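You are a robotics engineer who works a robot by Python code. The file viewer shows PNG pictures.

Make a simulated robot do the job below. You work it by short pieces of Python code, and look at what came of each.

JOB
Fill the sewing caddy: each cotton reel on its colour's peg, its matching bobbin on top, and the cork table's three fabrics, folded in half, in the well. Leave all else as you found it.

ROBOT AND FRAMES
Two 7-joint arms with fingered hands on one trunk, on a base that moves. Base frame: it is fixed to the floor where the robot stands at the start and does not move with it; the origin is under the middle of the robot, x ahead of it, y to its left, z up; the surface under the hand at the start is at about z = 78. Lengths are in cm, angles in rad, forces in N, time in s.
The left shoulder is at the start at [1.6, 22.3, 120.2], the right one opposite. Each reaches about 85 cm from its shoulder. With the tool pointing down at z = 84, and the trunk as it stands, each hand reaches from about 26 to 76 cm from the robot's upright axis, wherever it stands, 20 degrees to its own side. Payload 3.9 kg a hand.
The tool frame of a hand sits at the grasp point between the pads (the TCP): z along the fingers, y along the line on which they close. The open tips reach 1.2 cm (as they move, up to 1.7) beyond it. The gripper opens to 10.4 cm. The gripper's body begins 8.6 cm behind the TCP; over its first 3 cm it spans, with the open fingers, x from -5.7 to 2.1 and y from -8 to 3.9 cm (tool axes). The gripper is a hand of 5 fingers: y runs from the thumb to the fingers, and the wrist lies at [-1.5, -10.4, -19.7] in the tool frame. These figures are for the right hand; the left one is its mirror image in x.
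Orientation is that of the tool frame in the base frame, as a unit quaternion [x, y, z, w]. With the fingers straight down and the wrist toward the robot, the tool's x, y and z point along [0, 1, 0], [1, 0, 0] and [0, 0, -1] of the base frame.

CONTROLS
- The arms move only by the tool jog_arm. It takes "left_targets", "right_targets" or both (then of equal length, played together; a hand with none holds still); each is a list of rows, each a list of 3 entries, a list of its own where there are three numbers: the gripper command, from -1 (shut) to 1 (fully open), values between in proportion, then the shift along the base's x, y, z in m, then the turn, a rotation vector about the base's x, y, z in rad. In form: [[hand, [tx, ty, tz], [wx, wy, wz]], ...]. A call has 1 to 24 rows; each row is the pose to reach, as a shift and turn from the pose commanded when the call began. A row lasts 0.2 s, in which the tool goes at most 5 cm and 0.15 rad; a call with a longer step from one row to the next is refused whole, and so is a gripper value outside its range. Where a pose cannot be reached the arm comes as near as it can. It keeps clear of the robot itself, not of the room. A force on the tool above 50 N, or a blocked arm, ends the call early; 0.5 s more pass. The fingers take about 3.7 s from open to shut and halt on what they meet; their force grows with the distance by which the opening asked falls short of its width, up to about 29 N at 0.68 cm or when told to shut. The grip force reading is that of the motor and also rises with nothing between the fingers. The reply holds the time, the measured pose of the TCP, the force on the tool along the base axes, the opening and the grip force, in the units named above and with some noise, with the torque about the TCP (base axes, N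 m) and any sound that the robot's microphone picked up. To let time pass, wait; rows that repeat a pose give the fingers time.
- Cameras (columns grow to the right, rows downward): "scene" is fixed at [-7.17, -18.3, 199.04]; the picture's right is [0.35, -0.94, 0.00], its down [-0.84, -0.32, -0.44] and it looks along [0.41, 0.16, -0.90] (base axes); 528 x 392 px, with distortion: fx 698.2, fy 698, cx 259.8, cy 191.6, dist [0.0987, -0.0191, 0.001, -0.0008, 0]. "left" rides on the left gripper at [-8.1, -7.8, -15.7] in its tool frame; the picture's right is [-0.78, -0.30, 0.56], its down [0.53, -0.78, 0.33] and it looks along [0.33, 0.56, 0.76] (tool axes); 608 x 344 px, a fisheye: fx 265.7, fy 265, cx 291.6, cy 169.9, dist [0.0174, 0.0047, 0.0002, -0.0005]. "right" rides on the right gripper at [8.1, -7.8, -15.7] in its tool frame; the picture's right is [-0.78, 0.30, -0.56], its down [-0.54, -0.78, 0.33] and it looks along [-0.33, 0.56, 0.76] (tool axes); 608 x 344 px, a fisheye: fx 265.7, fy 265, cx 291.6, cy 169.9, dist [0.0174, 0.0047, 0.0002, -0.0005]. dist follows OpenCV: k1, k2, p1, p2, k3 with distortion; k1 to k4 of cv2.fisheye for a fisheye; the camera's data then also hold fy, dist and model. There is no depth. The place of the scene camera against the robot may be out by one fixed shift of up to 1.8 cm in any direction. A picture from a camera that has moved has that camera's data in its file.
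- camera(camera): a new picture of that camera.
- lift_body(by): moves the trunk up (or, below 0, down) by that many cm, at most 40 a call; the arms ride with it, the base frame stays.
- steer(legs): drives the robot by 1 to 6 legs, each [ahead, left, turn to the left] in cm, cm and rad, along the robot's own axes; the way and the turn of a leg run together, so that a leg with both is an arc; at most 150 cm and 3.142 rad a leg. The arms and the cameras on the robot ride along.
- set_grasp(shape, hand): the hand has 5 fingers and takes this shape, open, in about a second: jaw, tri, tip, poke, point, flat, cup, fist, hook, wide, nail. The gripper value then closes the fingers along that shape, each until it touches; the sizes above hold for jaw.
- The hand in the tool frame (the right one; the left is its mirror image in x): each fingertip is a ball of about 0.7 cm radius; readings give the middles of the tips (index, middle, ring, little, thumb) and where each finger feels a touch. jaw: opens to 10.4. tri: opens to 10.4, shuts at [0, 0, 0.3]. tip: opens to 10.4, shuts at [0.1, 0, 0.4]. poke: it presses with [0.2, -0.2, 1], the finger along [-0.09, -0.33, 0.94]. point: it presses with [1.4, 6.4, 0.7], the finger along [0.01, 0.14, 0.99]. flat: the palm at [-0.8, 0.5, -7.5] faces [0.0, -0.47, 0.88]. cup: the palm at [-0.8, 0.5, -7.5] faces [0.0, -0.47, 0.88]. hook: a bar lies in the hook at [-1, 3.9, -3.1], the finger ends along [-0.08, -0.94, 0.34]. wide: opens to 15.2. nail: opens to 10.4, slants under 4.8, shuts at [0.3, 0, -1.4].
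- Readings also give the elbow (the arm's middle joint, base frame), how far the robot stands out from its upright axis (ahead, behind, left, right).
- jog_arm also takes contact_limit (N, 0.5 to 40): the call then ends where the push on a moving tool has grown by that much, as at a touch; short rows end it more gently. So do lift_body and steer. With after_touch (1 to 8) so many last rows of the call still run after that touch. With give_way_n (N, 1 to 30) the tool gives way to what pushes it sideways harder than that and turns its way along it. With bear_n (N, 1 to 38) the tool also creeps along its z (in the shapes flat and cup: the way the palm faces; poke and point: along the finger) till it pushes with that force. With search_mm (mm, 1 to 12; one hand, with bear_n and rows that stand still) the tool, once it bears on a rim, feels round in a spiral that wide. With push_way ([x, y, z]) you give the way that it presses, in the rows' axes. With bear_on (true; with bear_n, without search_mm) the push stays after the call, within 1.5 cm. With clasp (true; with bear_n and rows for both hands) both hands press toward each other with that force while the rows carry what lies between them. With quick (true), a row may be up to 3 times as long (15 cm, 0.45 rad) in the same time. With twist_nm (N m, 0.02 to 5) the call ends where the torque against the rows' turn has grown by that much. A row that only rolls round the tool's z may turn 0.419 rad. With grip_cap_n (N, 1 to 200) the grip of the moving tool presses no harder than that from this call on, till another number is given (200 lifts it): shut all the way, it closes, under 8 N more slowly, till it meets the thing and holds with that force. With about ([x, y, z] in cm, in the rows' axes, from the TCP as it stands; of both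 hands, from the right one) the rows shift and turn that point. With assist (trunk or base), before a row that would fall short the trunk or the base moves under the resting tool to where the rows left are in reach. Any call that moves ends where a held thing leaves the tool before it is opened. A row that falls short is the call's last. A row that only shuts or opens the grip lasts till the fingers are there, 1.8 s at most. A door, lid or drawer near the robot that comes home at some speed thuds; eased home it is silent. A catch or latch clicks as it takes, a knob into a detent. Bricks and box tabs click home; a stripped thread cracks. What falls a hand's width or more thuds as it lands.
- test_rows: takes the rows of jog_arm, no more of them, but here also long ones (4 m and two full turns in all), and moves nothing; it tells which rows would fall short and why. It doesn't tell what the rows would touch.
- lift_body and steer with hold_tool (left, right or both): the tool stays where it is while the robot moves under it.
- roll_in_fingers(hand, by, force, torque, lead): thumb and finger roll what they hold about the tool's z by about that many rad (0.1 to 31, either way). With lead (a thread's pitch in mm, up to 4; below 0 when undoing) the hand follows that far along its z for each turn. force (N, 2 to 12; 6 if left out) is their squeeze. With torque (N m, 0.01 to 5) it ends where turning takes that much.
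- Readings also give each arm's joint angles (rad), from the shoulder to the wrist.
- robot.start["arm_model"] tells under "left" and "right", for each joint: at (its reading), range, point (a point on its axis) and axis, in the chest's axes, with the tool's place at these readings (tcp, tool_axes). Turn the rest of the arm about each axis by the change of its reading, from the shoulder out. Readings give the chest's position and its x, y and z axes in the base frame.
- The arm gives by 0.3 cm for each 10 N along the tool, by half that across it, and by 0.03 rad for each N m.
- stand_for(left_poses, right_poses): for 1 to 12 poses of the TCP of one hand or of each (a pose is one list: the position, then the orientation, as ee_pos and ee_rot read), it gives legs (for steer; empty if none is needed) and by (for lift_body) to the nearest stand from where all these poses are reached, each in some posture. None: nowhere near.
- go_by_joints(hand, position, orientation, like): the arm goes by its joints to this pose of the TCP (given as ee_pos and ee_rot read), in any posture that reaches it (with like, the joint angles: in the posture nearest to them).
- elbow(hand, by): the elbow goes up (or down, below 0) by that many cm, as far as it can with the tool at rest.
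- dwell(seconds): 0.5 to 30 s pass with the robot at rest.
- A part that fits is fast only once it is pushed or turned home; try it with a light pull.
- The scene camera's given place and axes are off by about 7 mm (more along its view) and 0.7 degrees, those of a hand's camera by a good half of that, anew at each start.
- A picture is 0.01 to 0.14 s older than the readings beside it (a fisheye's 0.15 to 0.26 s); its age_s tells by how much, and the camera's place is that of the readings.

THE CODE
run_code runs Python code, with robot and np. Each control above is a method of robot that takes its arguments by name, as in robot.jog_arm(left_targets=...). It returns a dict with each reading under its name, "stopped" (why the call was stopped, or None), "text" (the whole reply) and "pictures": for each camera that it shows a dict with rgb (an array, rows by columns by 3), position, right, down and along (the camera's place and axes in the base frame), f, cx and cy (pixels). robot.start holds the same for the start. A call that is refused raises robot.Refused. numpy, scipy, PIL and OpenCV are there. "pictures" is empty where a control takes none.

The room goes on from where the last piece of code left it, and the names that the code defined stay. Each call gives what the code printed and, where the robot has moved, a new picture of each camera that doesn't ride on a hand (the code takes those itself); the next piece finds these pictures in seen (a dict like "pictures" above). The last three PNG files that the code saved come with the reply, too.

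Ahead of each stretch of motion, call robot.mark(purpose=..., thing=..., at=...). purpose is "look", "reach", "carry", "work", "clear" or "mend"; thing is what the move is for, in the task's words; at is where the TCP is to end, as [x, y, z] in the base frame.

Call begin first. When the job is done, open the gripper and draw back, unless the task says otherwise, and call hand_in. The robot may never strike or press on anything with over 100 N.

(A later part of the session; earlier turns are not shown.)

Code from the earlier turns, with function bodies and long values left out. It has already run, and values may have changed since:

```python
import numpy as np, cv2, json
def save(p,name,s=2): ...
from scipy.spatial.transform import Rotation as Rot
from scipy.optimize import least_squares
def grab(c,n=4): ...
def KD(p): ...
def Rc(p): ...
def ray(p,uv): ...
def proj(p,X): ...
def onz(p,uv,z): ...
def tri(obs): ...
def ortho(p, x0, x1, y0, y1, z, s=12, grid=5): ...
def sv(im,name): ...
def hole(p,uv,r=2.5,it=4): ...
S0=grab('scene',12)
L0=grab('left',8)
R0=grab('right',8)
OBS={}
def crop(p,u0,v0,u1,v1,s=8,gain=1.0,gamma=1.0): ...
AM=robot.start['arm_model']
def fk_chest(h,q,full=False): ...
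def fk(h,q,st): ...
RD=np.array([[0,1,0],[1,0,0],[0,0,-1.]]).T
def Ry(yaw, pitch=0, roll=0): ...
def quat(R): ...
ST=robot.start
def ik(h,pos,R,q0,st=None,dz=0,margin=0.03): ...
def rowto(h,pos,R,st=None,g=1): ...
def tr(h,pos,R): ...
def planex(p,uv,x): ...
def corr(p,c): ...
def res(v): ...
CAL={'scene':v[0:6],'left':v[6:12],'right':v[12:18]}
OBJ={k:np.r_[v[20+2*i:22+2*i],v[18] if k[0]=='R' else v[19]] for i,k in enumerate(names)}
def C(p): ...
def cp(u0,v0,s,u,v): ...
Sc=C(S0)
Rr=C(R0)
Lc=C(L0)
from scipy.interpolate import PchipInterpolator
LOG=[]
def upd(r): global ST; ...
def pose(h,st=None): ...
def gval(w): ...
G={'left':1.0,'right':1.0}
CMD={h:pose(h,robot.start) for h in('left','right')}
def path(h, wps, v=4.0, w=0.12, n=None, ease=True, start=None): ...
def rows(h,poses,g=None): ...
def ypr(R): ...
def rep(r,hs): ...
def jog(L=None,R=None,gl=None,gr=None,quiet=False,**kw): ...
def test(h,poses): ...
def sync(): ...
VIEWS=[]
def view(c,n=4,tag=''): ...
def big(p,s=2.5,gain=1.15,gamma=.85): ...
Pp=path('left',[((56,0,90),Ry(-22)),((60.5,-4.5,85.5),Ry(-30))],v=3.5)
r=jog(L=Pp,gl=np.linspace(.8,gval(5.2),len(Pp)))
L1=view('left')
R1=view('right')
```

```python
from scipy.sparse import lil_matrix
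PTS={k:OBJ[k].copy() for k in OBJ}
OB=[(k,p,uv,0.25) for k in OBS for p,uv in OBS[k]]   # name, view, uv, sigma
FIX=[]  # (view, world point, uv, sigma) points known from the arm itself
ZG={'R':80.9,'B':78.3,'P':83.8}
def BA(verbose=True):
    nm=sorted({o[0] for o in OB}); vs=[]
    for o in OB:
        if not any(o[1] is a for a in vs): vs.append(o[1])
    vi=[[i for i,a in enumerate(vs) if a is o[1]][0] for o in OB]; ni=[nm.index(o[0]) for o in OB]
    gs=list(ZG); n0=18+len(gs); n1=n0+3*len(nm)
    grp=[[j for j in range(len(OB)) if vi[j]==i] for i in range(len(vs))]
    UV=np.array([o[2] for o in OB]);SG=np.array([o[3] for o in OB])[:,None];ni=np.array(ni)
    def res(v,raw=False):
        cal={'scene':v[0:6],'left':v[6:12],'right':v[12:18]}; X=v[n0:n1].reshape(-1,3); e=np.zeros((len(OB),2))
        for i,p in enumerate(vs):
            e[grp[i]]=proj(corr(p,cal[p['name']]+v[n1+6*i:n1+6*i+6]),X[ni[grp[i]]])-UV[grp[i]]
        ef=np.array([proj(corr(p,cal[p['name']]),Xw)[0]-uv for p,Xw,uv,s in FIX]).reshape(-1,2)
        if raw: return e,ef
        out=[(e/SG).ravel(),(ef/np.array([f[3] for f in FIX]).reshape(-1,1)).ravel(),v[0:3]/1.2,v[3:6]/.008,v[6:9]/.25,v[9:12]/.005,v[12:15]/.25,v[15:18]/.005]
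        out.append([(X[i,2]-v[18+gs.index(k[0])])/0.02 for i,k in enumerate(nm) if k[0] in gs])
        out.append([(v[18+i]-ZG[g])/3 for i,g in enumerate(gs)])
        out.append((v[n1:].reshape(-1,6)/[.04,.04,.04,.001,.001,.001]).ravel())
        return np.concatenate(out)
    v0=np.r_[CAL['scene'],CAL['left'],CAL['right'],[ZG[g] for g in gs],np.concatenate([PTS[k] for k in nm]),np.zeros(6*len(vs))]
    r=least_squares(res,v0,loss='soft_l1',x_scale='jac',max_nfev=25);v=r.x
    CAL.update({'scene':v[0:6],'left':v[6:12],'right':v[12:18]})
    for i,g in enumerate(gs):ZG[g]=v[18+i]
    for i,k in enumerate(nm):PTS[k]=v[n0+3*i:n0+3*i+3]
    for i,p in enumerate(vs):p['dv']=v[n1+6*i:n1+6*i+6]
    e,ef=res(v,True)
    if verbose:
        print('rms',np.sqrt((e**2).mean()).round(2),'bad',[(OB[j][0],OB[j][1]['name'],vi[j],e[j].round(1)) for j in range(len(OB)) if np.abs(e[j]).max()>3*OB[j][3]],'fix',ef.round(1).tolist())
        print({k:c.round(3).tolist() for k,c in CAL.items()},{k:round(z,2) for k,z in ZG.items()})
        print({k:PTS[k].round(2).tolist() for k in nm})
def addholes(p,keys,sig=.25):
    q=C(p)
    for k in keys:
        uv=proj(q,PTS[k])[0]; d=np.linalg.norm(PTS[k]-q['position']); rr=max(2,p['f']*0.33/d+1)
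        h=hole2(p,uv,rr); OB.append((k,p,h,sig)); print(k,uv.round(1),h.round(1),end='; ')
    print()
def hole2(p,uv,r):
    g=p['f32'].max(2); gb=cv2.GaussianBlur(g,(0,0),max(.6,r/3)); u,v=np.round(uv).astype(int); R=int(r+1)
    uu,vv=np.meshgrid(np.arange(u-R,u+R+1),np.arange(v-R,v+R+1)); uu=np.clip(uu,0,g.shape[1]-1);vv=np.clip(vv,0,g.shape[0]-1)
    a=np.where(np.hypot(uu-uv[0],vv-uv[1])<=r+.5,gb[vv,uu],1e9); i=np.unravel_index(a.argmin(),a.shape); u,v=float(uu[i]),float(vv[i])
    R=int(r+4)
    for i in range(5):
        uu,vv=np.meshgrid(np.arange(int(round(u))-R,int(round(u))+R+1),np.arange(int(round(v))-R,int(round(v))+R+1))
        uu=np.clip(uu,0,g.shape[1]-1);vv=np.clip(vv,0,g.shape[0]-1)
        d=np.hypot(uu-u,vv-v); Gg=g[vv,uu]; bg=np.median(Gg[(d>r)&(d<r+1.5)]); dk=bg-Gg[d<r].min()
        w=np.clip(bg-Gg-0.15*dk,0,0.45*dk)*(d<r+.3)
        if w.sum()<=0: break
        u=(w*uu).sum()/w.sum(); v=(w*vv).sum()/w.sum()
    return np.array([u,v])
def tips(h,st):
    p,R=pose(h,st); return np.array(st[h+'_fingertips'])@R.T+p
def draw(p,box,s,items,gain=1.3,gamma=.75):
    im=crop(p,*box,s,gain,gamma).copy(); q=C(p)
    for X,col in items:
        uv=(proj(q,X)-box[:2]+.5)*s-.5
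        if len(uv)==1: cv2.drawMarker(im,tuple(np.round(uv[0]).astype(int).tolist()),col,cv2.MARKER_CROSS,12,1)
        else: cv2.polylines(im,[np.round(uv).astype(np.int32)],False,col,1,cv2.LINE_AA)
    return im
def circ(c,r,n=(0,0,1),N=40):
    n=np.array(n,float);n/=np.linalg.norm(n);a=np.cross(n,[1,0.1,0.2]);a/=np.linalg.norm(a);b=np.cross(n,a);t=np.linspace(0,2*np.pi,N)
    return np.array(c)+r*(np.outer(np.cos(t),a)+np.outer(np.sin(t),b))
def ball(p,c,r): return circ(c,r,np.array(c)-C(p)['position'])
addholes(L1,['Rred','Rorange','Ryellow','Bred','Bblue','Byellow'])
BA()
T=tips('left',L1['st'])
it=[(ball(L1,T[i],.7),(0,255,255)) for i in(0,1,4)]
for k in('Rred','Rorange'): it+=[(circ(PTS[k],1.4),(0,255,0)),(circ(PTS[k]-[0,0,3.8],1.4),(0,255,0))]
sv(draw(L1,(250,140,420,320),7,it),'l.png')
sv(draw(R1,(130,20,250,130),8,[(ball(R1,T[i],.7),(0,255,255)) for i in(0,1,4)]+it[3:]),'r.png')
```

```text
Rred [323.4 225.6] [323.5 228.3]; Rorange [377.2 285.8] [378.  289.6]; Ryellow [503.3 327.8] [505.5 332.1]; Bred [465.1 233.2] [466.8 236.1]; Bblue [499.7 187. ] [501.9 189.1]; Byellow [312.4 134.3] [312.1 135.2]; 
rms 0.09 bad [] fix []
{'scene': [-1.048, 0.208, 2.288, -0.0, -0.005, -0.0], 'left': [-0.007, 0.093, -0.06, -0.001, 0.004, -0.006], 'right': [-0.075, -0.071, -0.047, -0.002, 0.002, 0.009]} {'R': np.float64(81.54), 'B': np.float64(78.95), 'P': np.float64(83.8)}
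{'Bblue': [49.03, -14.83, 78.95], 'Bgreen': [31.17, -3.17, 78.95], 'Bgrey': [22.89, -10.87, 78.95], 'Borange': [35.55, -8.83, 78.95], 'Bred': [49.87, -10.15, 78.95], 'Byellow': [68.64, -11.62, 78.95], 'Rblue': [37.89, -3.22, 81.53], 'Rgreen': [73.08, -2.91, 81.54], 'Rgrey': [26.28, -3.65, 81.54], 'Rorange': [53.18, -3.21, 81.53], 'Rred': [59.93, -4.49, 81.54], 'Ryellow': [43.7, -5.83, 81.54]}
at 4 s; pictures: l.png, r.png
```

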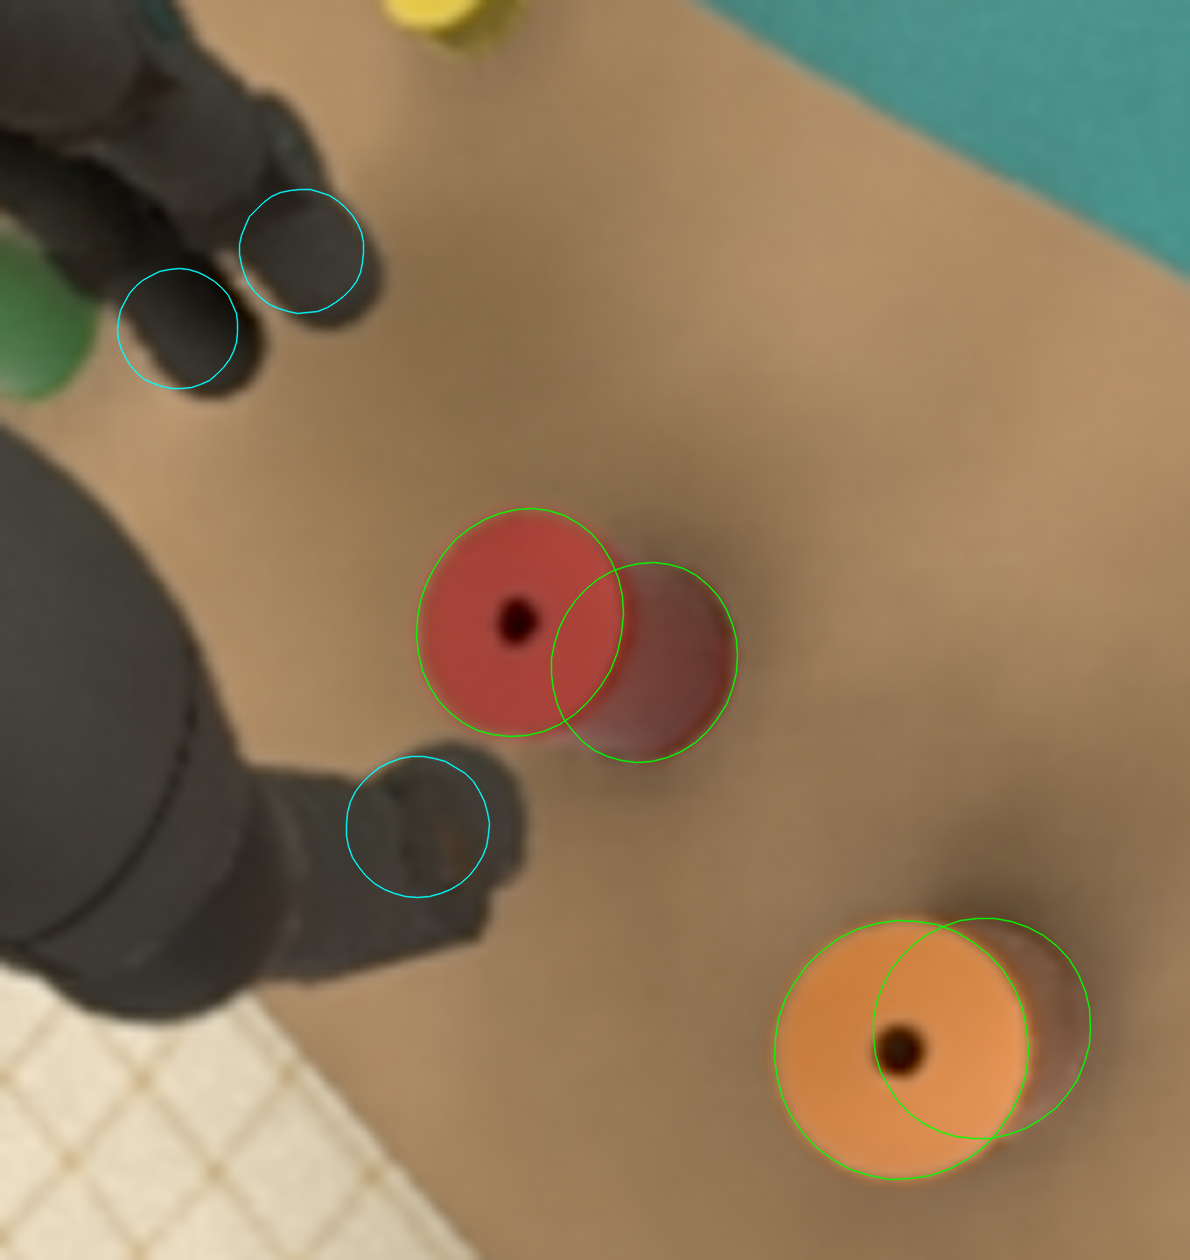

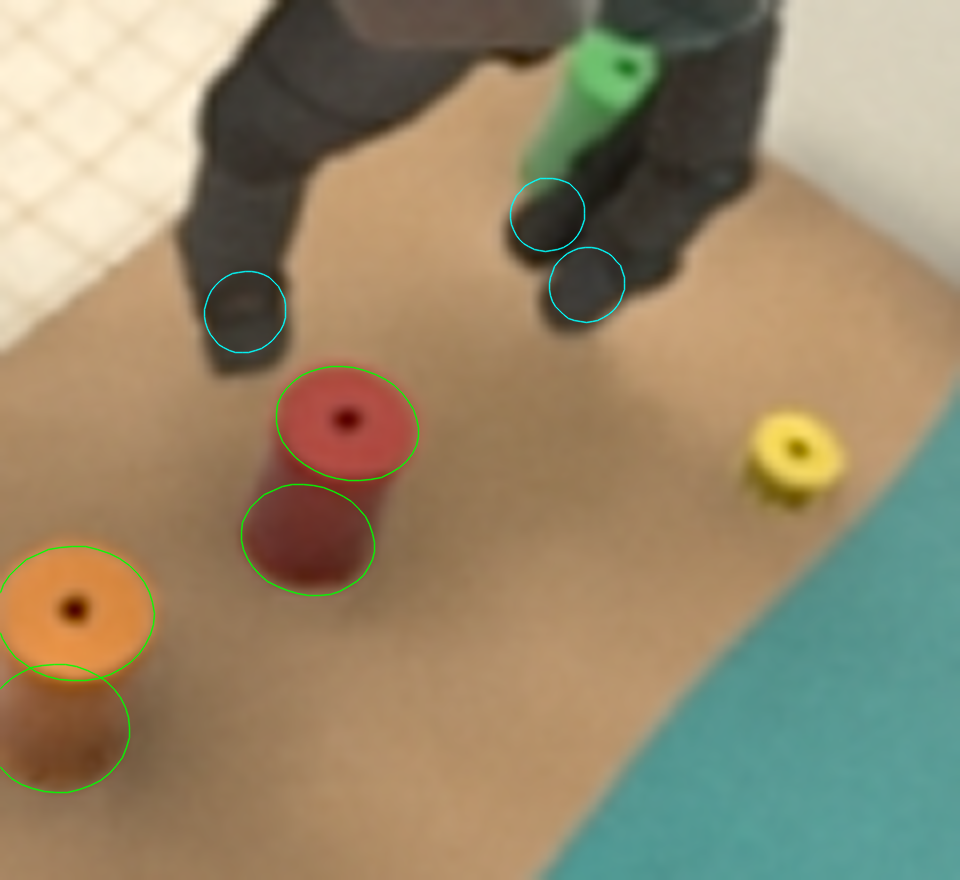

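```python
def goto_err(h): return CMD[h][0]-pose(h)[0]
R_=Ry(-30); tgt=PTS['Rred']-0.1*R_[:,1]+[0,0,-0.75]
robot.mark(purpose='reach',thing='red cotton reel',at=tgt.round(1).tolist())
Pp=path('left',[(tgt+[0,0,2.2],R_),(tgt,R_)],v=1.8)
r=jog(L=Pp,gl=np.linspace(G['left'],gval(4.0),len(Pp)))
L2=view('left')
r=jog(L=[CMD['left']]*2,gl=-1,grip_cap_n=10)
print(r['text'])
L3=view('left');R3=view('right')
it=[(circ(PTS['Rred'],1.4),(0,255,0)),(circ(PTS['Rred']-[0,0,3.7],1.4),(0,255,0))]
sv(np.hstack([draw(L2,(240,140,370,280),6,it),draw(L3,(240,140,370,280),6,it)]),'l.png')
sv(draw(R3,(130,20,250,130),8,it),'r.png')
```

```text
left pos [59.81, -4.43, 80.9] ypr [-29.8  -0.2   0.1] F [0.2, 0.0, 0.1] open 3.78 gf 0.1 elb [28.6, 22.1, 101.5] q [0.953, 0.044, -1.011, 1.009, 0.588, -0.972, 0.298]
  t 5.1 stopped: None {"left joints allow a turn about the tool's z of": [0.873, -1.222]} chest [-2.21, -0.11, 120.23]
left pos [59.8, -4.43, 80.9] ypr [-29.8  -0.1   0.1] F [0.2, 0.0, 0.0] open 1.98 gf 9.7 elb [28.6, 22.1, 101.5] q [0.953, 0.044, -1.011, 1.009, 0.586, -0.972, 0.298]
  t 6.8 stopped: None {'left_mean force': [0.11, 0.12, 0.03], 'left_touch': [[-0.75, 0.96, 0.44], [0.89, 1.19, 0.37], None, None, [0.1, -1.43, 0.34]], 'right_mean force': [-0.17, -0.02, -0.15], "left joints allow a turn about the tool's z of": [0.873, -1.222]} chest [-2.21, -0.11, 120.23]
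time_s: 6.8
left_ee_pos: [59.8, -4.43, 80.9]
left_ee_rot: [0.865, 0.501, 0.0, -0.001]
left_force: [0.2, 0.0, 0.0]
left_mean force: [0.11, 0.12, 0.03]
left_torque: [-0.01, 0.04, -0.01]
left_opening: 1.98
left_gripper_force: 9.7
left_shape: tri
left_fingertips: [[-0.97, 1.42, 0.43], [0.86, 1.59, 0.4], [2.52, -0.7, -6.23], [3.7, -0.91, -6.66], [-0.03, -1.88, 0.33]]
left_touch: [[-0.75, 0.96, 0.44], [0.89, 1.19, 0.37], -, -, [0.1, -1.43, 0.34]]
left_joint angles: [0.953, 0.044, -1.011, 1.009, 0.586, -0.972, 0.298]
left_elbow: [28.6, 22.1, 101.5]
right_ee_pos: [41.83, -22.31, 97.86]
right_ee_rot: [0.707, 0.708, -0.001, -0.002]
right_force: [-0.1, 0.0, -0.2]
right_mean force: [-0.17, -0.02, -0.15]
right_torque: [0.01, -0.03, 0.0]
right_opening: 10.38
right_gripper_force: 0.0
right_shape: jaw
right_fingertips: [[0.57, 5.78, 0.32], [-1.12, 5.91, 0.38], [-2.74, 5.86, 0.08], [-4.3, 5.72, -1.95], [0.01, -5.83, 0.19]]
right_joint angles: [0.454, 0.319, -0.124, 2.288, 0.314, -2.009, 0.33]
right_elbow: [16.5, -32.3, 92.7]
left joints allow a turn about the tool's z of: [0.873, -1.222]
trunk travel left (down, up): [-31.7, 7.5]
robot x, y, heading: [0.03, -0.11, 0.002]
stands out: [65.0, 36.0, 30.0, 39.0]
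chest position: [-2.21, -0.11, 120.23]
chest axes: [[0.9997, 0.0, -0.023], [0.0, 1.0, 0.0009], [0.023, -0.0009, 0.9997]]
at 7 s; pictures: scene, l.png, r.png
```

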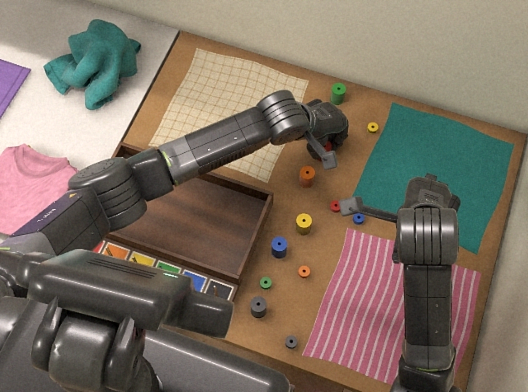

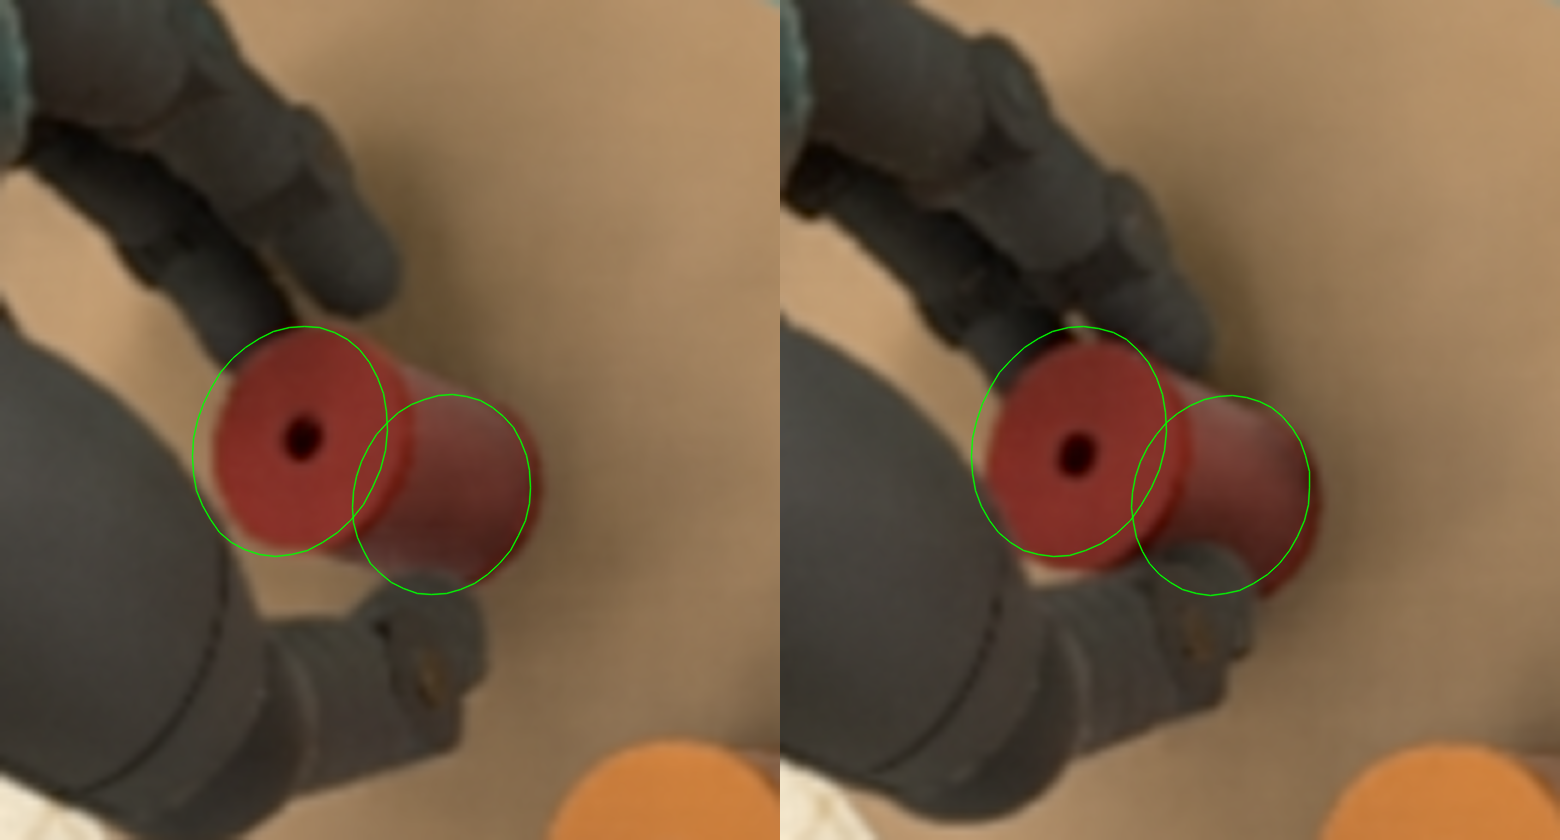

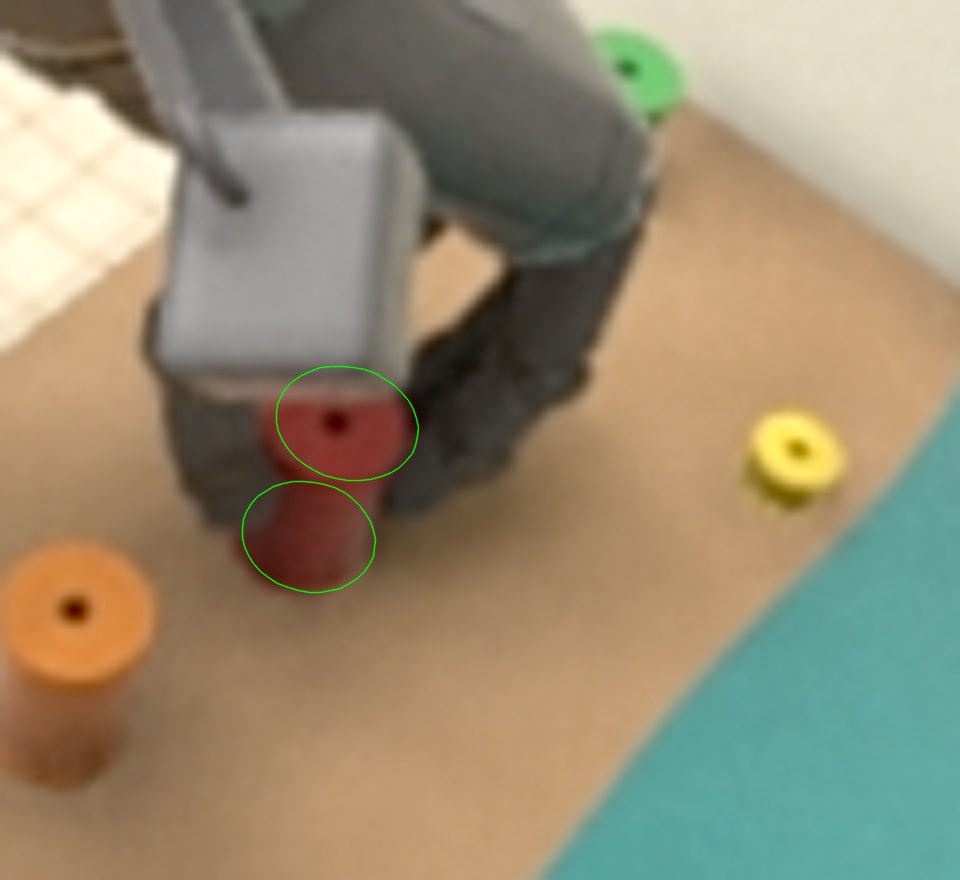

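```python
addholes(L2,['Rred','Rorange','Bred','Bblue','Byellow']);BA()
robot.mark(purpose='carry',thing='red cotton reel',at=[25.6,29.5,82.4])
p0=CMD['left'][0]
Pp=path('left',[(p0+[-.5,.5,5],Ry(-30)),((53,5,89.5),Ry(-42)),((35,24,89.5),Ry(-65))],v=4)
print(test('left',Pp))
r=jog(L=Pp)
L4=view('left');S4=view('scene')
sv(big(L4),'l.png')
```

```text
Rred [287.2 212.8] [289.9 212.4]; Rorange [348.7 287.7] [350.9 285.9]; Bred [462.1 222.5] [461.6 222.1]; Bblue [503.9 164.6] [502.5 165.3]; Byellow [284.6 112.6] [286.6 113.6]; 
rms 0.1 bad [] fix []
{'scene': [-1.21, 0.261, 0.733, 0.001, -0.005, -0.0], 'left': [-0.244, 0.064, 0.102, -0.002, 0.001, -0.006], 'right': [-0.023, -0.142, -0.009, -0.001, 0.003, 0.009]} {'R': np.float64(81.02), 'B': np.float64(78.37), 'P': np.float64(83.8)}
{'Bblue': [49.44, -14.84, 78.37], 'Bgreen': [31.25, -2.99, 78.37], 'Bgrey': [22.83, -10.83, 78.37], 'Borange': [35.71, -8.76, 78.37], 'Bred': [50.28, -10.09, 78.37], 'Byellow': [69.41, -11.59, 78.37], 'Rblue': [38.08, -3.05, 81.02], 'Rgreen': [73.91, -2.71, 81.02], 'Rgrey': [26.27, -3.49, 81.02], 'Rorange': [53.64, -3.03, 81.02], 'Rred': [60.52, -4.34, 81.02], 'Ryellow': [44.0, -5.7, 81.02]}
every row is in reach
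left pos [34.87, 24.11, 89.62] ypr [-64.8  -0.1  -0.1] F [-0.1, -0.1, -0.4] open 1.95 gf 9.7 elb [8.3, 53.1, 111.1] q [0.527, 1.265, -0.737, 2.129, 1.517, -0.951, -0.482]
  t 9.8 stopped: None {'left_touch': [[-0.73, 1.0, 0.49], [0.8, 1.17, 0.31], None, None, [0.08, -1.4, 0.29]], "left joints allow a turn about the tool's z of": [3.142, -1.745]} chest [-2.33, 0.1, 120.17]
at 10 s; pictures: scene, l.png
```

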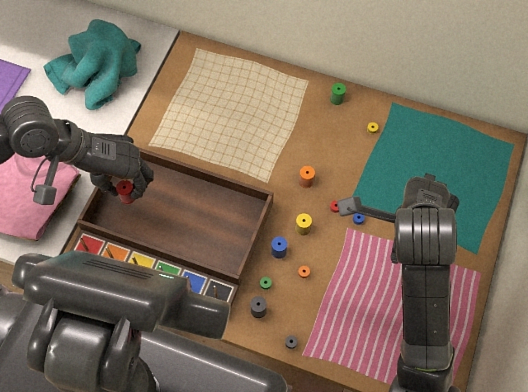

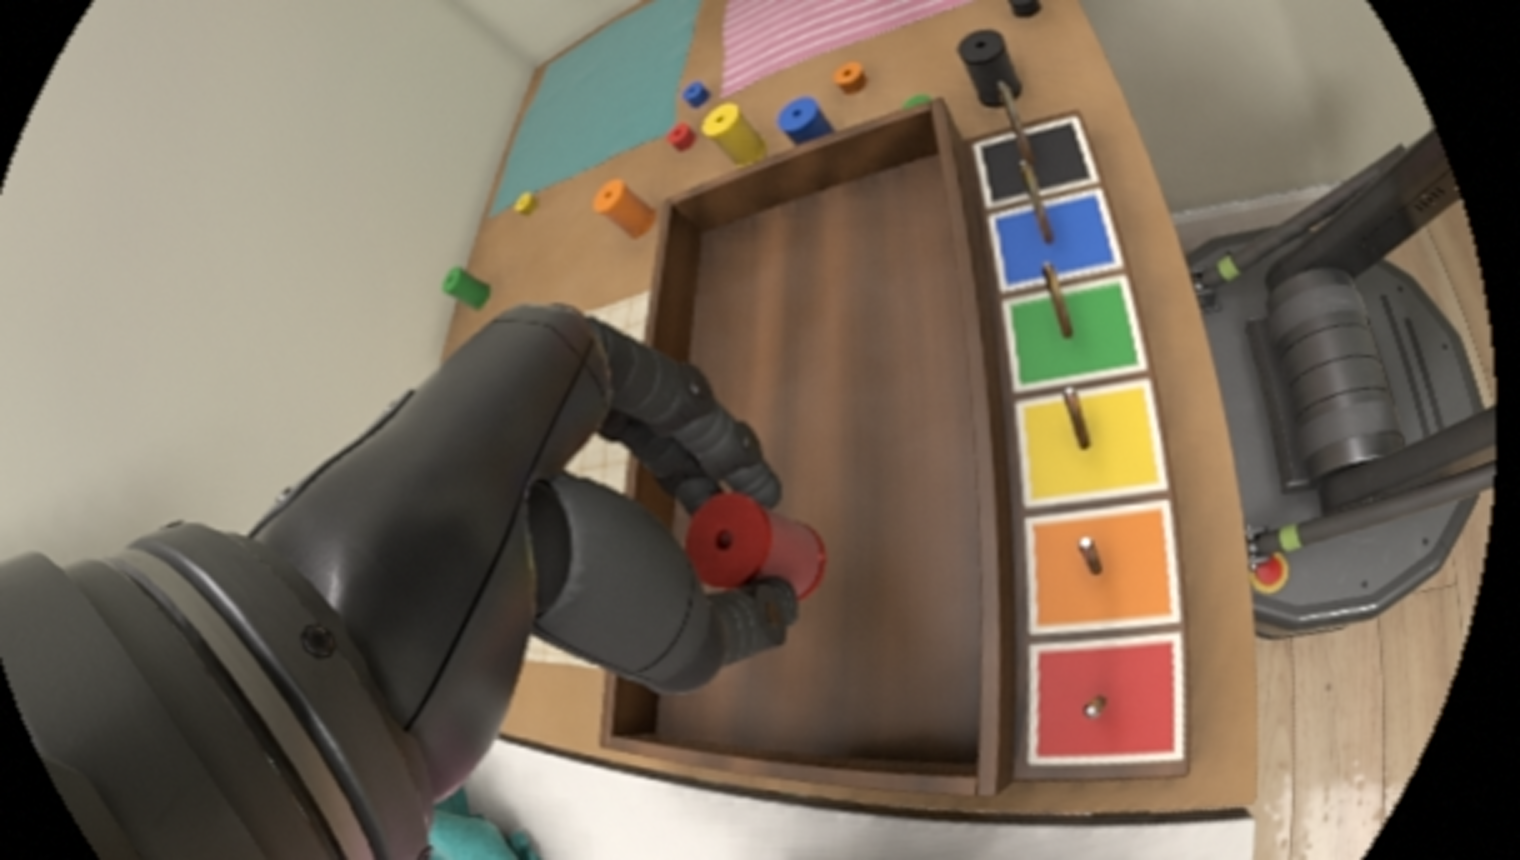

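```python
COL=['red','orange','yellow','green','blue','grey']
def sample(p,X):
    uv=proj(C(p),X).astype(np.float32); H,W=p['rgb'].shape[:2]
    ok=(uv[:,0]>1)&(uv[:,0]<W-2)&(uv[:,1]>1)&(uv[:,1]<H-2)
    return cv2.remap(p['f32'].astype(np.float32),uv[None,:,0],uv[None,:,1],cv2.INTER_CUBIC)[0],ok
def rect(p,x0,x1,y0,y1,z,s=40,grid=1): return ortho(C(p),x0,x1,y0,y1,z,s,grid)
sv(rect(L4,21,31,-1,34,78.9,44),'l.png')
sv(crop(L4,395,20,480,165,9,1,1),'a.png');sv(crop(L4,395,145,485,315,8,1,1),'b.png')
```

```text
at 10 s; pictures: l.png, a.png, b.png
```

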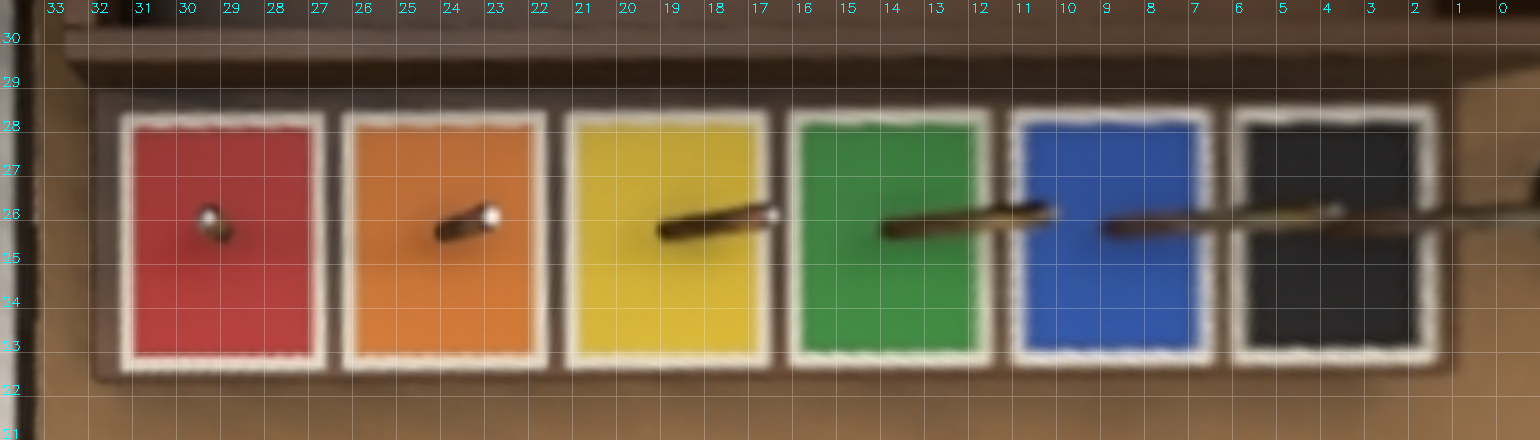

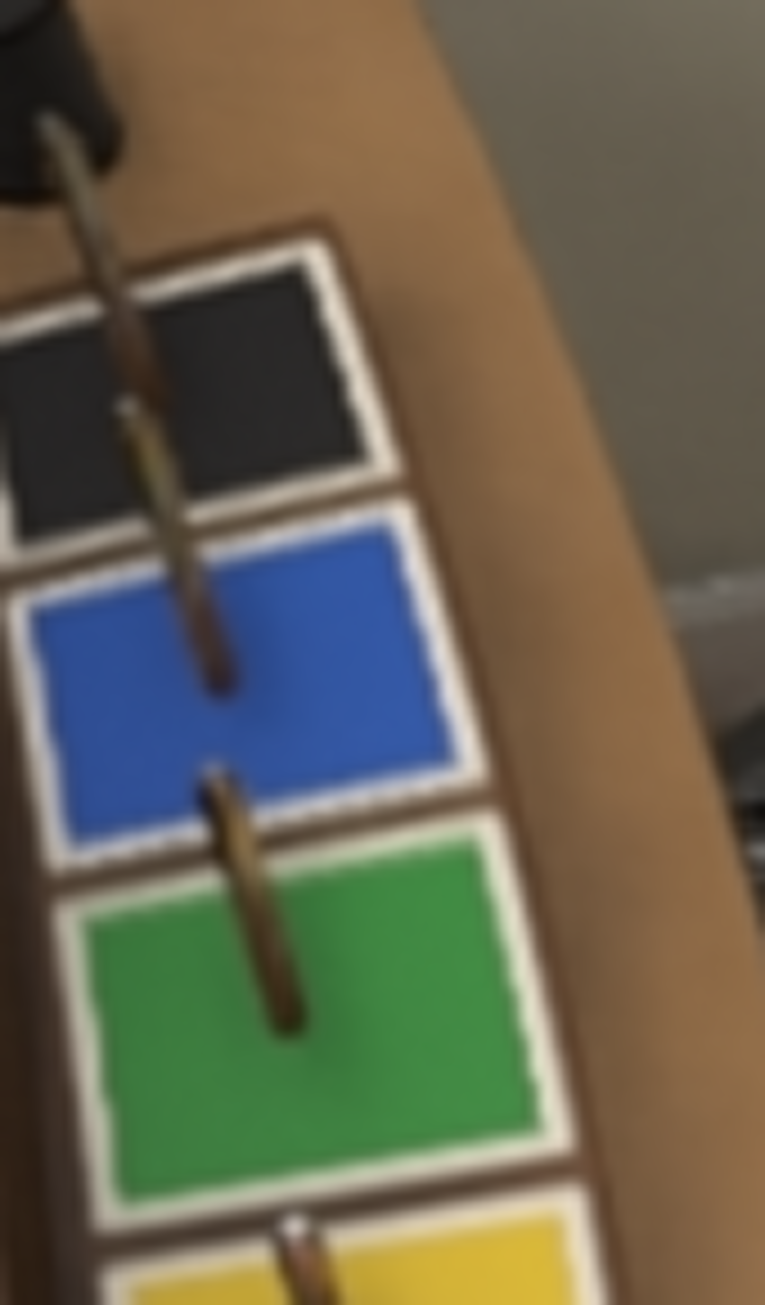

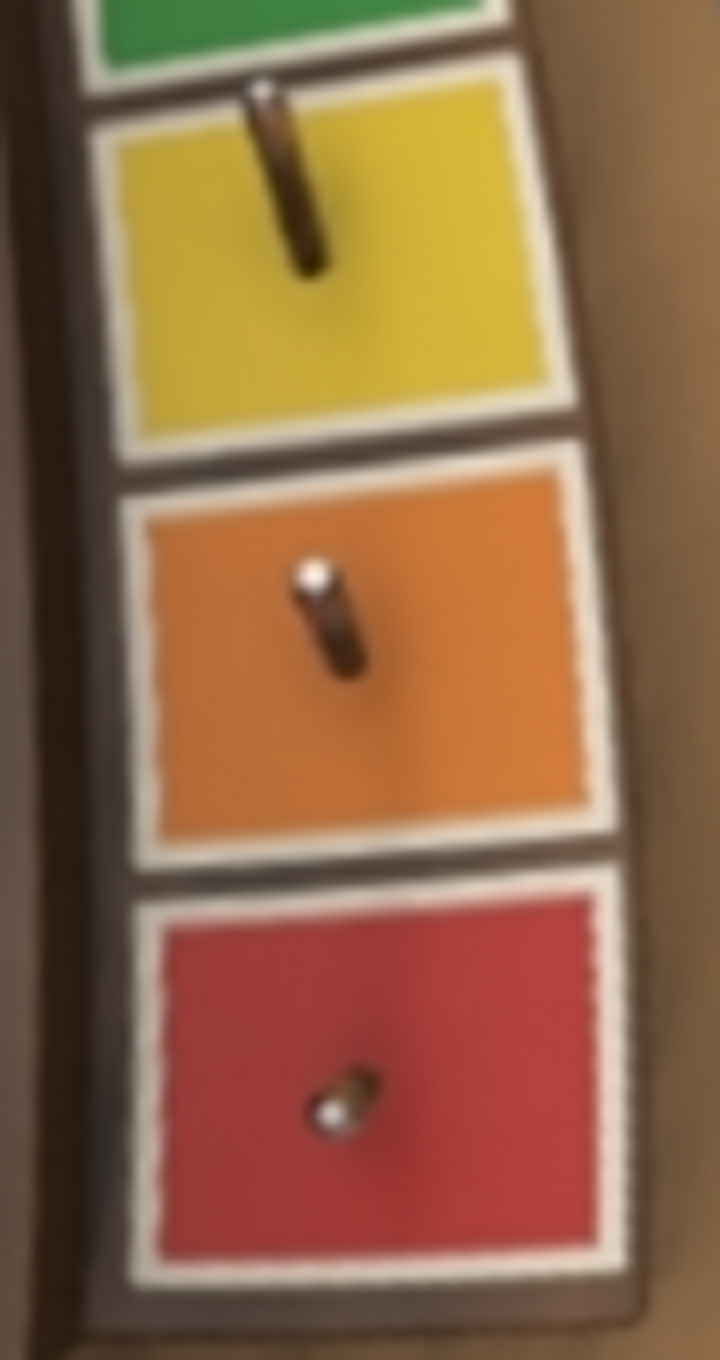

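```python
ZG['Q']=78.9; ZG['P']=84.4
SQ={c:np.array([25.56,28.95-5.04*i]) for i,c in enumerate(COL)}
HX,HY=2.79,2.2
def ridge(p,a,b,nrm,z,n=14,half=.42):
    out=[]; t=np.linspace(-half,half,29)
    for s in np.linspace(.12,.88,n):
        c=a+(b-a)*s; X=np.c_[c+np.outer(t,nrm),np.full(len(t),z)]
        v,ok=sample(p,X)
        if not ok.all(): continue
        w=v.min(1); pk=w.max(); i=w.argmax()
        lo=max(w[:i+1].min(),w[i:].min())
        if pk<110 or pk-lo<45: continue
        ww=np.clip(w-(lo+.35*(pk-lo)),0,None); out.append((s,(ww*t).sum()/ww.sum()))
    if len(out)<5: return None
    o=np.array(out); m=np.median(o[:,1]); k=np.abs(o[:,1]-m)<.07
    if k.sum()<5: return None
    return o[k,1].mean()
def square(p,c,guess=None):
    ctr=np.array(SQ[c] if guess is None else guess,float);z=ZG['Q'];ex=np.array([1.,0]);ey=np.array([0,1.])
    for it in range(3):
        o=[ridge(p,ctr+[HX,-HY],ctr+[HX,HY],ex,z),ridge(p,ctr+[-HX,-HY],ctr+[-HX,HY],ex,z),ridge(p,ctr+[-HX,HY],ctr+[HX,HY],ey,z),ridge(p,ctr+[-HX,-HY],ctr+[HX,-HY],ey,z)]
        if any(a is None for a in o): return None
        ctr=ctr+[(o[0]+o[1])/2,(o[2]+o[3])/2]
    return ctr,(2*HX+o[0]-o[1],2*HY+o[2]-o[3])
def addsq(p,cols=COL,sig=.2):
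    for c in cols:
        s=square(p,c)
        if s is None: print(c,'none',end='; ');continue
        X=np.r_[s[0],ZG['Q']]; print(c,s[0].round(2),np.round(s[1],2),end='; ')
        PTS.setdefault('Q'+c,X); OB.append(('Q'+c,p,proj(C(p),X)[0],sig))
    print()
addsq(L4)
def addpt(k,p,uv,sig=.4,z=None):
    if k not in PTS: PTS[k]=onz(C(p),[uv],z or ZG[k[0]])[0]
    OB.append((k,p,np.array(uv,float),sig))
for c,a in zip(COL[:3],[(332,1114),(314,578),(263,95)]): addpt('P'+c,L4,cp(395,145,8,*a))
for c,a in zip(COL[3:],[(214,775),(128,410),(48,124)]): addpt('P'+c,L4,cp(395,20,9,*a),.6)
for c,a in zip(COL,[(133,194),(340,266),(550,342),(761,414),None,(1196,571)]):
    if a: addpt('P'+c,S0,cp(65,215,8,*a),.4)
addholes(L4,['Rorange','Ryellow','Rblue','Rgrey','Borange','Bblue','Bred'],.5)
BA()
```

```text
red [25.5  28.93] [5.53 4.37]; orange [25.52 23.89] [5.53 4.37]; yellow [25.55 18.83] [5.52 4.35]; green [25.58 13.79] [5.51 4.3 ]; blue [25.62  8.74] [5.49 4.28]; grey [25.64  3.71] [5.51 4.34]; 
Rorange [242.9  79.3] [253.9  79.4]; Ryellow [288.5  48.6] [287.5  47.2]; Rblue [319.8  46.6] [323.5  54. ]; Rgrey [394.4  19.1] [391.7  17.4]; Borange [340.   29.9] [341.8  34.1]; Bblue [276.9  36.6] [278.7  40.2]; Bred [271.   53.9] [273.7  57.2]; 
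rms 1.2 bad [('Rorange', 'left', 5, array([-9.9,  0.6])), ('Ryellow', 'left', 5, array([1.2, 2.3])), ('Rblue', 'left', 5, array([-4. , -6.6])), ('Rgrey', 'left', 5, array([1., 2.])), ('Borange', 'left', 5, array([-2. , -2.9])), ('Bblue', 'left', 5, array([-0.9, -2.2])), ('Bred', 'left', 5, array([-1.8, -2.1]))] fix []
{'scene': [-0.903, 0.862, 1.409, 0.006, -0.006, 0.005], 'left': [0.036, 0.043, -0.155, 0.002, -0.006, -0.002], 'right': [-0.105, 0.03, -0.053, -0.001, 0.005, 0.014]} {'R': np.float64(81.27), 'B': np.float64(78.56), 'P': np.float64(84.97), 'Q': np.float64(78.9)}
{'Bblue': [49.27, -14.87, 78.55], 'Bgreen': [31.25, -3.03, 78.56], 'Bgrey': [22.87, -10.77, 78.56], 'Borange': [35.66, -8.76, 78.55], 'Bred': [50.12, -10.16, 78.56], 'Byellow': [69.24, -11.74, 78.56], 'Pblue': [25.62, 9.02, 84.97], 'Pgreen': [25.57, 14.04, 84.97], 'Pgrey': [25.58, 4.04, 84.97], 'Porange': [25.55, 23.93, 84.97], 'Pred': [25.53, 28.89, 84.97], 'Pyellow': [25.54, 18.99, 84.97], 'Qblue': [25.48, 8.55, 78.9], 'Qgreen': [25.46, 13.65, 78.9], 'Qgrey': [25.5, 3.47, 78.9], 'Qorange': [25.42, 23.83, 78.9], 'Qred': [25.41, 28.89, 78.9], 'Qyellow': [25.44, 18.73, 78.9], 'Rblue': [38.01, -3.12, 81.26], 'Rgreen': [73.69, -2.93, 81.27], 'Rgrey': [26.32, -3.54, 81.27], 'Rorange': [53.45, -3.18, 81.27], 'Rred': [60.31, -4.48, 81.27], 'Ryellow': [43.89, -5.79, 81.27]}
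at 10 s; pictures: none, as the robot has not moved
```

```python
OB[:]=[o for o in OB if not(o[1] is L4 and o[0][0] in'RB')]
sv(crop(L4,170,0,420,130,6,1.1,.8),'a.png')
sv(crop(S4,90,160,160,220,14,1.2,.8),'b.png')
```

```text
at 10 s; pictures: a.png, b.png
```

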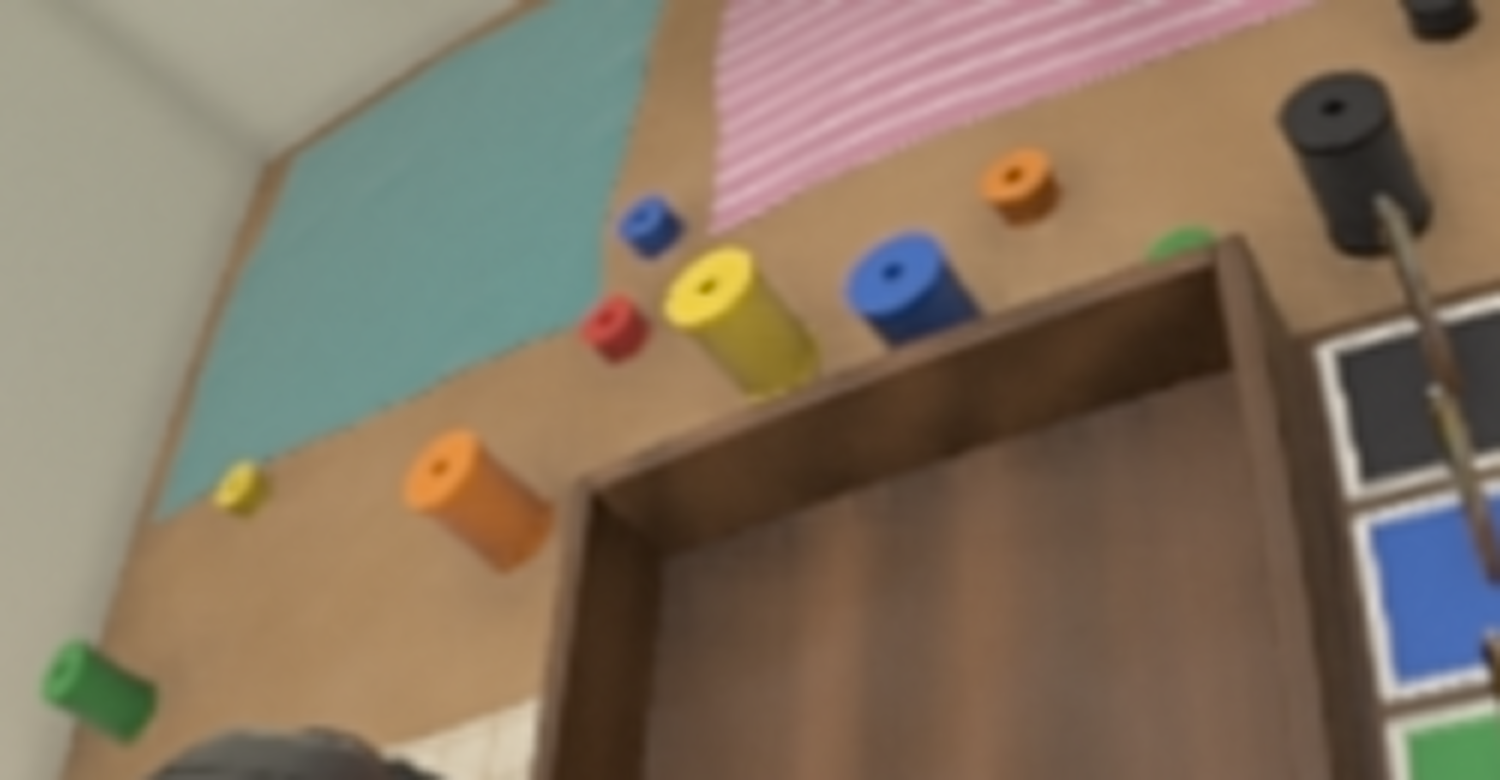

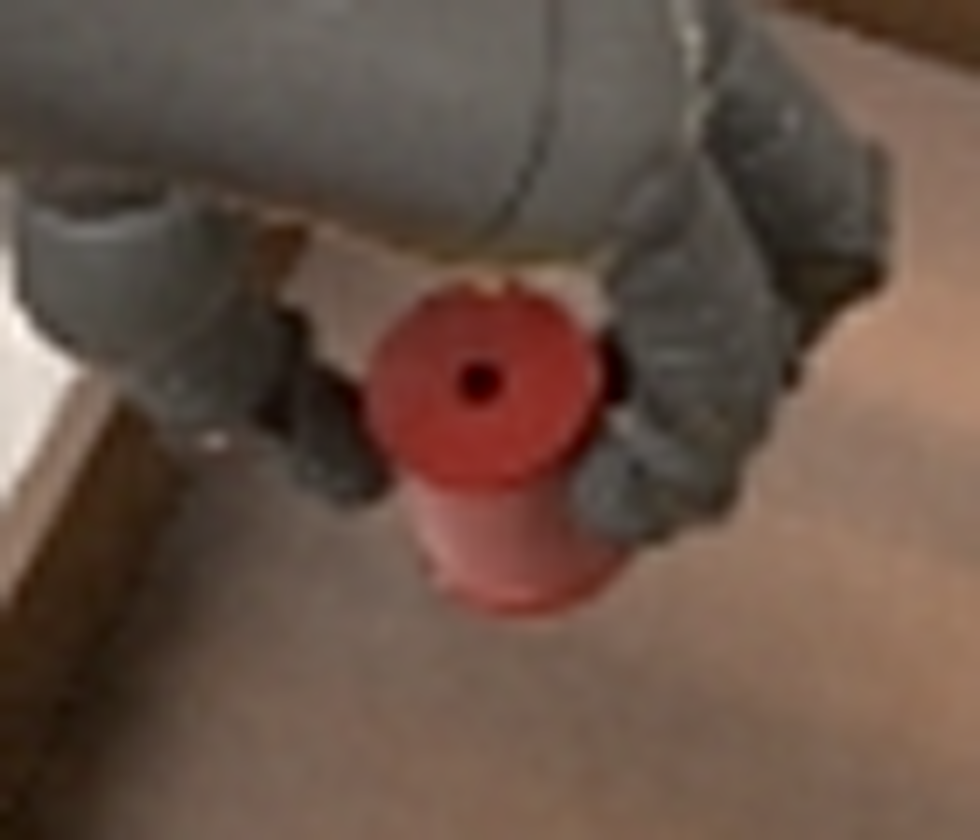

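```python
import inspect
for k,a in {'Rorange':(440,468),'Ryellow':(708,287),'Rblue':(893,272),'Rgrey':(1333,107),'Borange':(1013,176),'Bblue':(643,218),'Bred':(606,319),'Rgreen':(62,668)}.items():
    addpt(k,L4,cp(170,0,6,*a),.35)
PTS['hred']=tips('left',L4['st'])[[0,1,4]].mean(0)+[0,0,.8]
addpt('hred',L4,hole2(L4,(724/2.5-.3,540/2.5-.3),5),.25); addpt('hred',S4,hole2(S4,cp(90,160,14,480,380),2.5),.25)
def BA(verbose=True,nf=25):
    nm=sorted({o[0] for o in OB}); vs=[]
    for o in OB:
        if not any(o[1] is a for a in vs): vs.append(o[1])
    vi=[[i for i,a in enumerate(vs) if a is o[1]][0] for o in OB]; ni=[nm.index(o[0]) for o in OB]
    gs=list(ZG); n0=18+len(gs); n1=n0+3*len(nm)
    grp=[[j for j in range(len(OB)) if vi[j]==i] for i in range(len(vs))]
    UV=np.array([o[2] for o in OB]);SG=np.array([o[3] for o in OB])[:,None];ni=np.array(ni)
    iP=[nm.index('P'+c) for c in COL];iQ=[nm.index('Q'+c) for c in COL]
    zi=[(i,18+gs.index(k[0])) for i,k in enumerate(nm) if k[0] in gs];zi=np.array(zi)
    sd=np.array([[.05,.05,.05,.0015,.0015,.0015] if p['name']!='scene' else [.001,.001,.001,1e-5,1e-5,1e-5] for p in vs])
    def res(v,raw=False):
        cal={'scene':v[0:6],'left':v[6:12],'right':v[12:18]}; X=v[n0:n1].reshape(-1,3); e=np.zeros((len(OB),2))
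        for i,p in enumerate(vs):
            e[grp[i]]=proj(corr(p,cal[p['name']]+v[n1+6*i:n1+6*i+6]),X[ni[grp[i]]])-UV[grp[i]]
        if raw: return e
        out=[(e/SG).ravel(),v[0:3]/1.2,v[3:6]/.008,v[6:9]/.25,v[9:12]/.005,v[12:15]/.25,v[15:18]/.005]
        out.append((X[zi[:,0],2]-v[zi[:,1]])/.02)
        out.append([(v[18+i]-ZG[g])/3 for i,g in enumerate(gs)])
        d=X[iP,:2]-X[iQ,:2]; out+=[(d[:,0]-d[:,0].mean())/.015,d[:,1]/.015,(np.diff(X[iQ,:2],2,axis=0)/.01).ravel()]
        out.append((v[n1:].reshape(-1,6)/sd).ravel())
        return np.concatenate(out)
    v0=np.r_[CAL['scene'],CAL['left'],CAL['right'],[ZG[g] for g in gs],np.concatenate([PTS[k] for k in nm]),np.concatenate([p.get('dv',np.zeros(6)) for p in vs])]
    r=least_squares(res,v0,loss='soft_l1',x_scale='jac',max_nfev=nf);v=r.x
    CAL.update({'scene':v[0:6],'left':v[6:12],'right':v[12:18]})
    for i,g in enumerate(gs):ZG[g]=float(v[18+i])
    for i,k in enumerate(nm):PTS[k]=v[n0+3*i:n0+3*i+3]
    for i,p in enumerate(vs):p['dv']=v[n1+6*i:n1+6*i+6]
    for c in COL:SQ[c]=PTS['Q'+c][:2]
    e=res(v,True)
    if verbose:
        print('rms',np.sqrt((e**2).mean()).round(2),'bad',[(OB[j][0],OB[j][1]['name'],vi[j],e[j].round(1)) for j in range(len(OB)) if np.abs(e[j]).max()>3*OB[j][3]])
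        print({k:c.round(3).tolist() for k,c in CAL.items()},{k:round(z,2) for k,z in ZG.items()})
        print({k:PTS[k].round(2).tolist() for k in nm})
        print('dv',[p['dv'][:3].round(2).tolist() for p in vs if p['name']!='scene'])
BA()
def totool(h,X,st): p,R=pose(h,st); return R.T@(X-p)
print('reel top in tool',totool('left',PTS['hred'],L4['st']))
Pp=path('left',[((25.7,28.9,89.3),Ry(-68))],v=3)
r=jog(L=Pp)
L5=view('left')
sv(big(L5),'l.png')
```

```text
rms 0.56 bad [('Pyellow', 'left', 5, array([-0.2, -2.3])), ('Pgreen', 'left', 5, array([-0.2, -2.9])), ('Pblue', 'left', 5, array([-0.2, -3.2])), ('Pgrey', 'left', 5, array([-0.3, -3.2])), ('Pgrey', 'scene', 0, array([1.9, 0.2]))]
{'scene': [-0.863, 0.891, 1.762, 0.006, -0.006, 0.002], 'left': [0.019, -0.012, -0.089, -0.0, -0.004, -0.004], 'right': [-0.08, 0.019, 0.01, -0.0, 0.005, 0.012]} {'R': 81.32, 'B': 78.64, 'P': 84.88, 'Q': 78.84}
{'Bblue': [49.28, -14.92, 78.63], 'Bgreen': [31.29, -3.17, 78.64], 'Bgrey': [22.95, -10.9, 78.64], 'Borange': [35.7, -8.88, 78.64], 'Bred': [50.12, -10.22, 78.64], 'Byellow': [69.14, -11.74, 78.64], 'Pblue': [25.62, 8.63, 84.88], 'Pgreen': [25.59, 13.69, 84.88], 'Pgrey': [25.65, 3.57, 84.88], 'Porange': [25.54, 23.82, 84.88], 'Pred': [25.51, 28.87, 84.88], 'Pyellow': [25.56, 18.76, 84.87], 'Qblue': [25.49, 8.62, 78.84], 'Qgreen': [25.46, 13.69, 78.84], 'Qgrey': [25.52, 3.56, 78.84], 'Qorange': [25.4, 23.81, 78.84], 'Qred': [25.37, 28.87, 78.84], 'Qyellow': [25.43, 18.75, 78.85], 'Rblue': [38.04, -3.24, 81.32], 'Rgreen': [73.57, -2.96, 81.32], 'Rgrey': [26.38, -3.67, 81.32], 'Rorange': [53.44, -3.25, 81.32], 'Rred': [60.26, -4.53, 81.31], 'Ryellow': [43.9, -5.87, 81.31], 'hred': [34.98, 24.08, 90.21]}
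dv [[0.07, -0.01, -0.01], [0.0, -0.0, 0.01], [0.04, -0.01, 0.19], [-0.13, -0.02, -0.07], [-0.05, -0.06, 0.06]]
reel top in tool [ 0.08769547  0.07288055 -0.59281369]
left pos [25.65, 28.89, 89.4] ypr [-67.9   0.1  -0.2] F [-0.4, 0.0, -0.2] open 1.95 gf 10.3 elb [1.9, 54.9, 123.9] q [0.311, 1.721, -0.824, 2.3, 1.859, -0.562, -0.862]
  t 12.1 stopped: None {'left_touch': [[-0.74, 1.05, 0.39], [0.78, 1.23, 0.32], None, None, [0.08, -1.39, 0.38]], "left joints allow a turn about the tool's z of": [3.316, -0.175]} chest [-2.39, 0.13, 120.17]
at 12 s; pictures: scene, l.png
```

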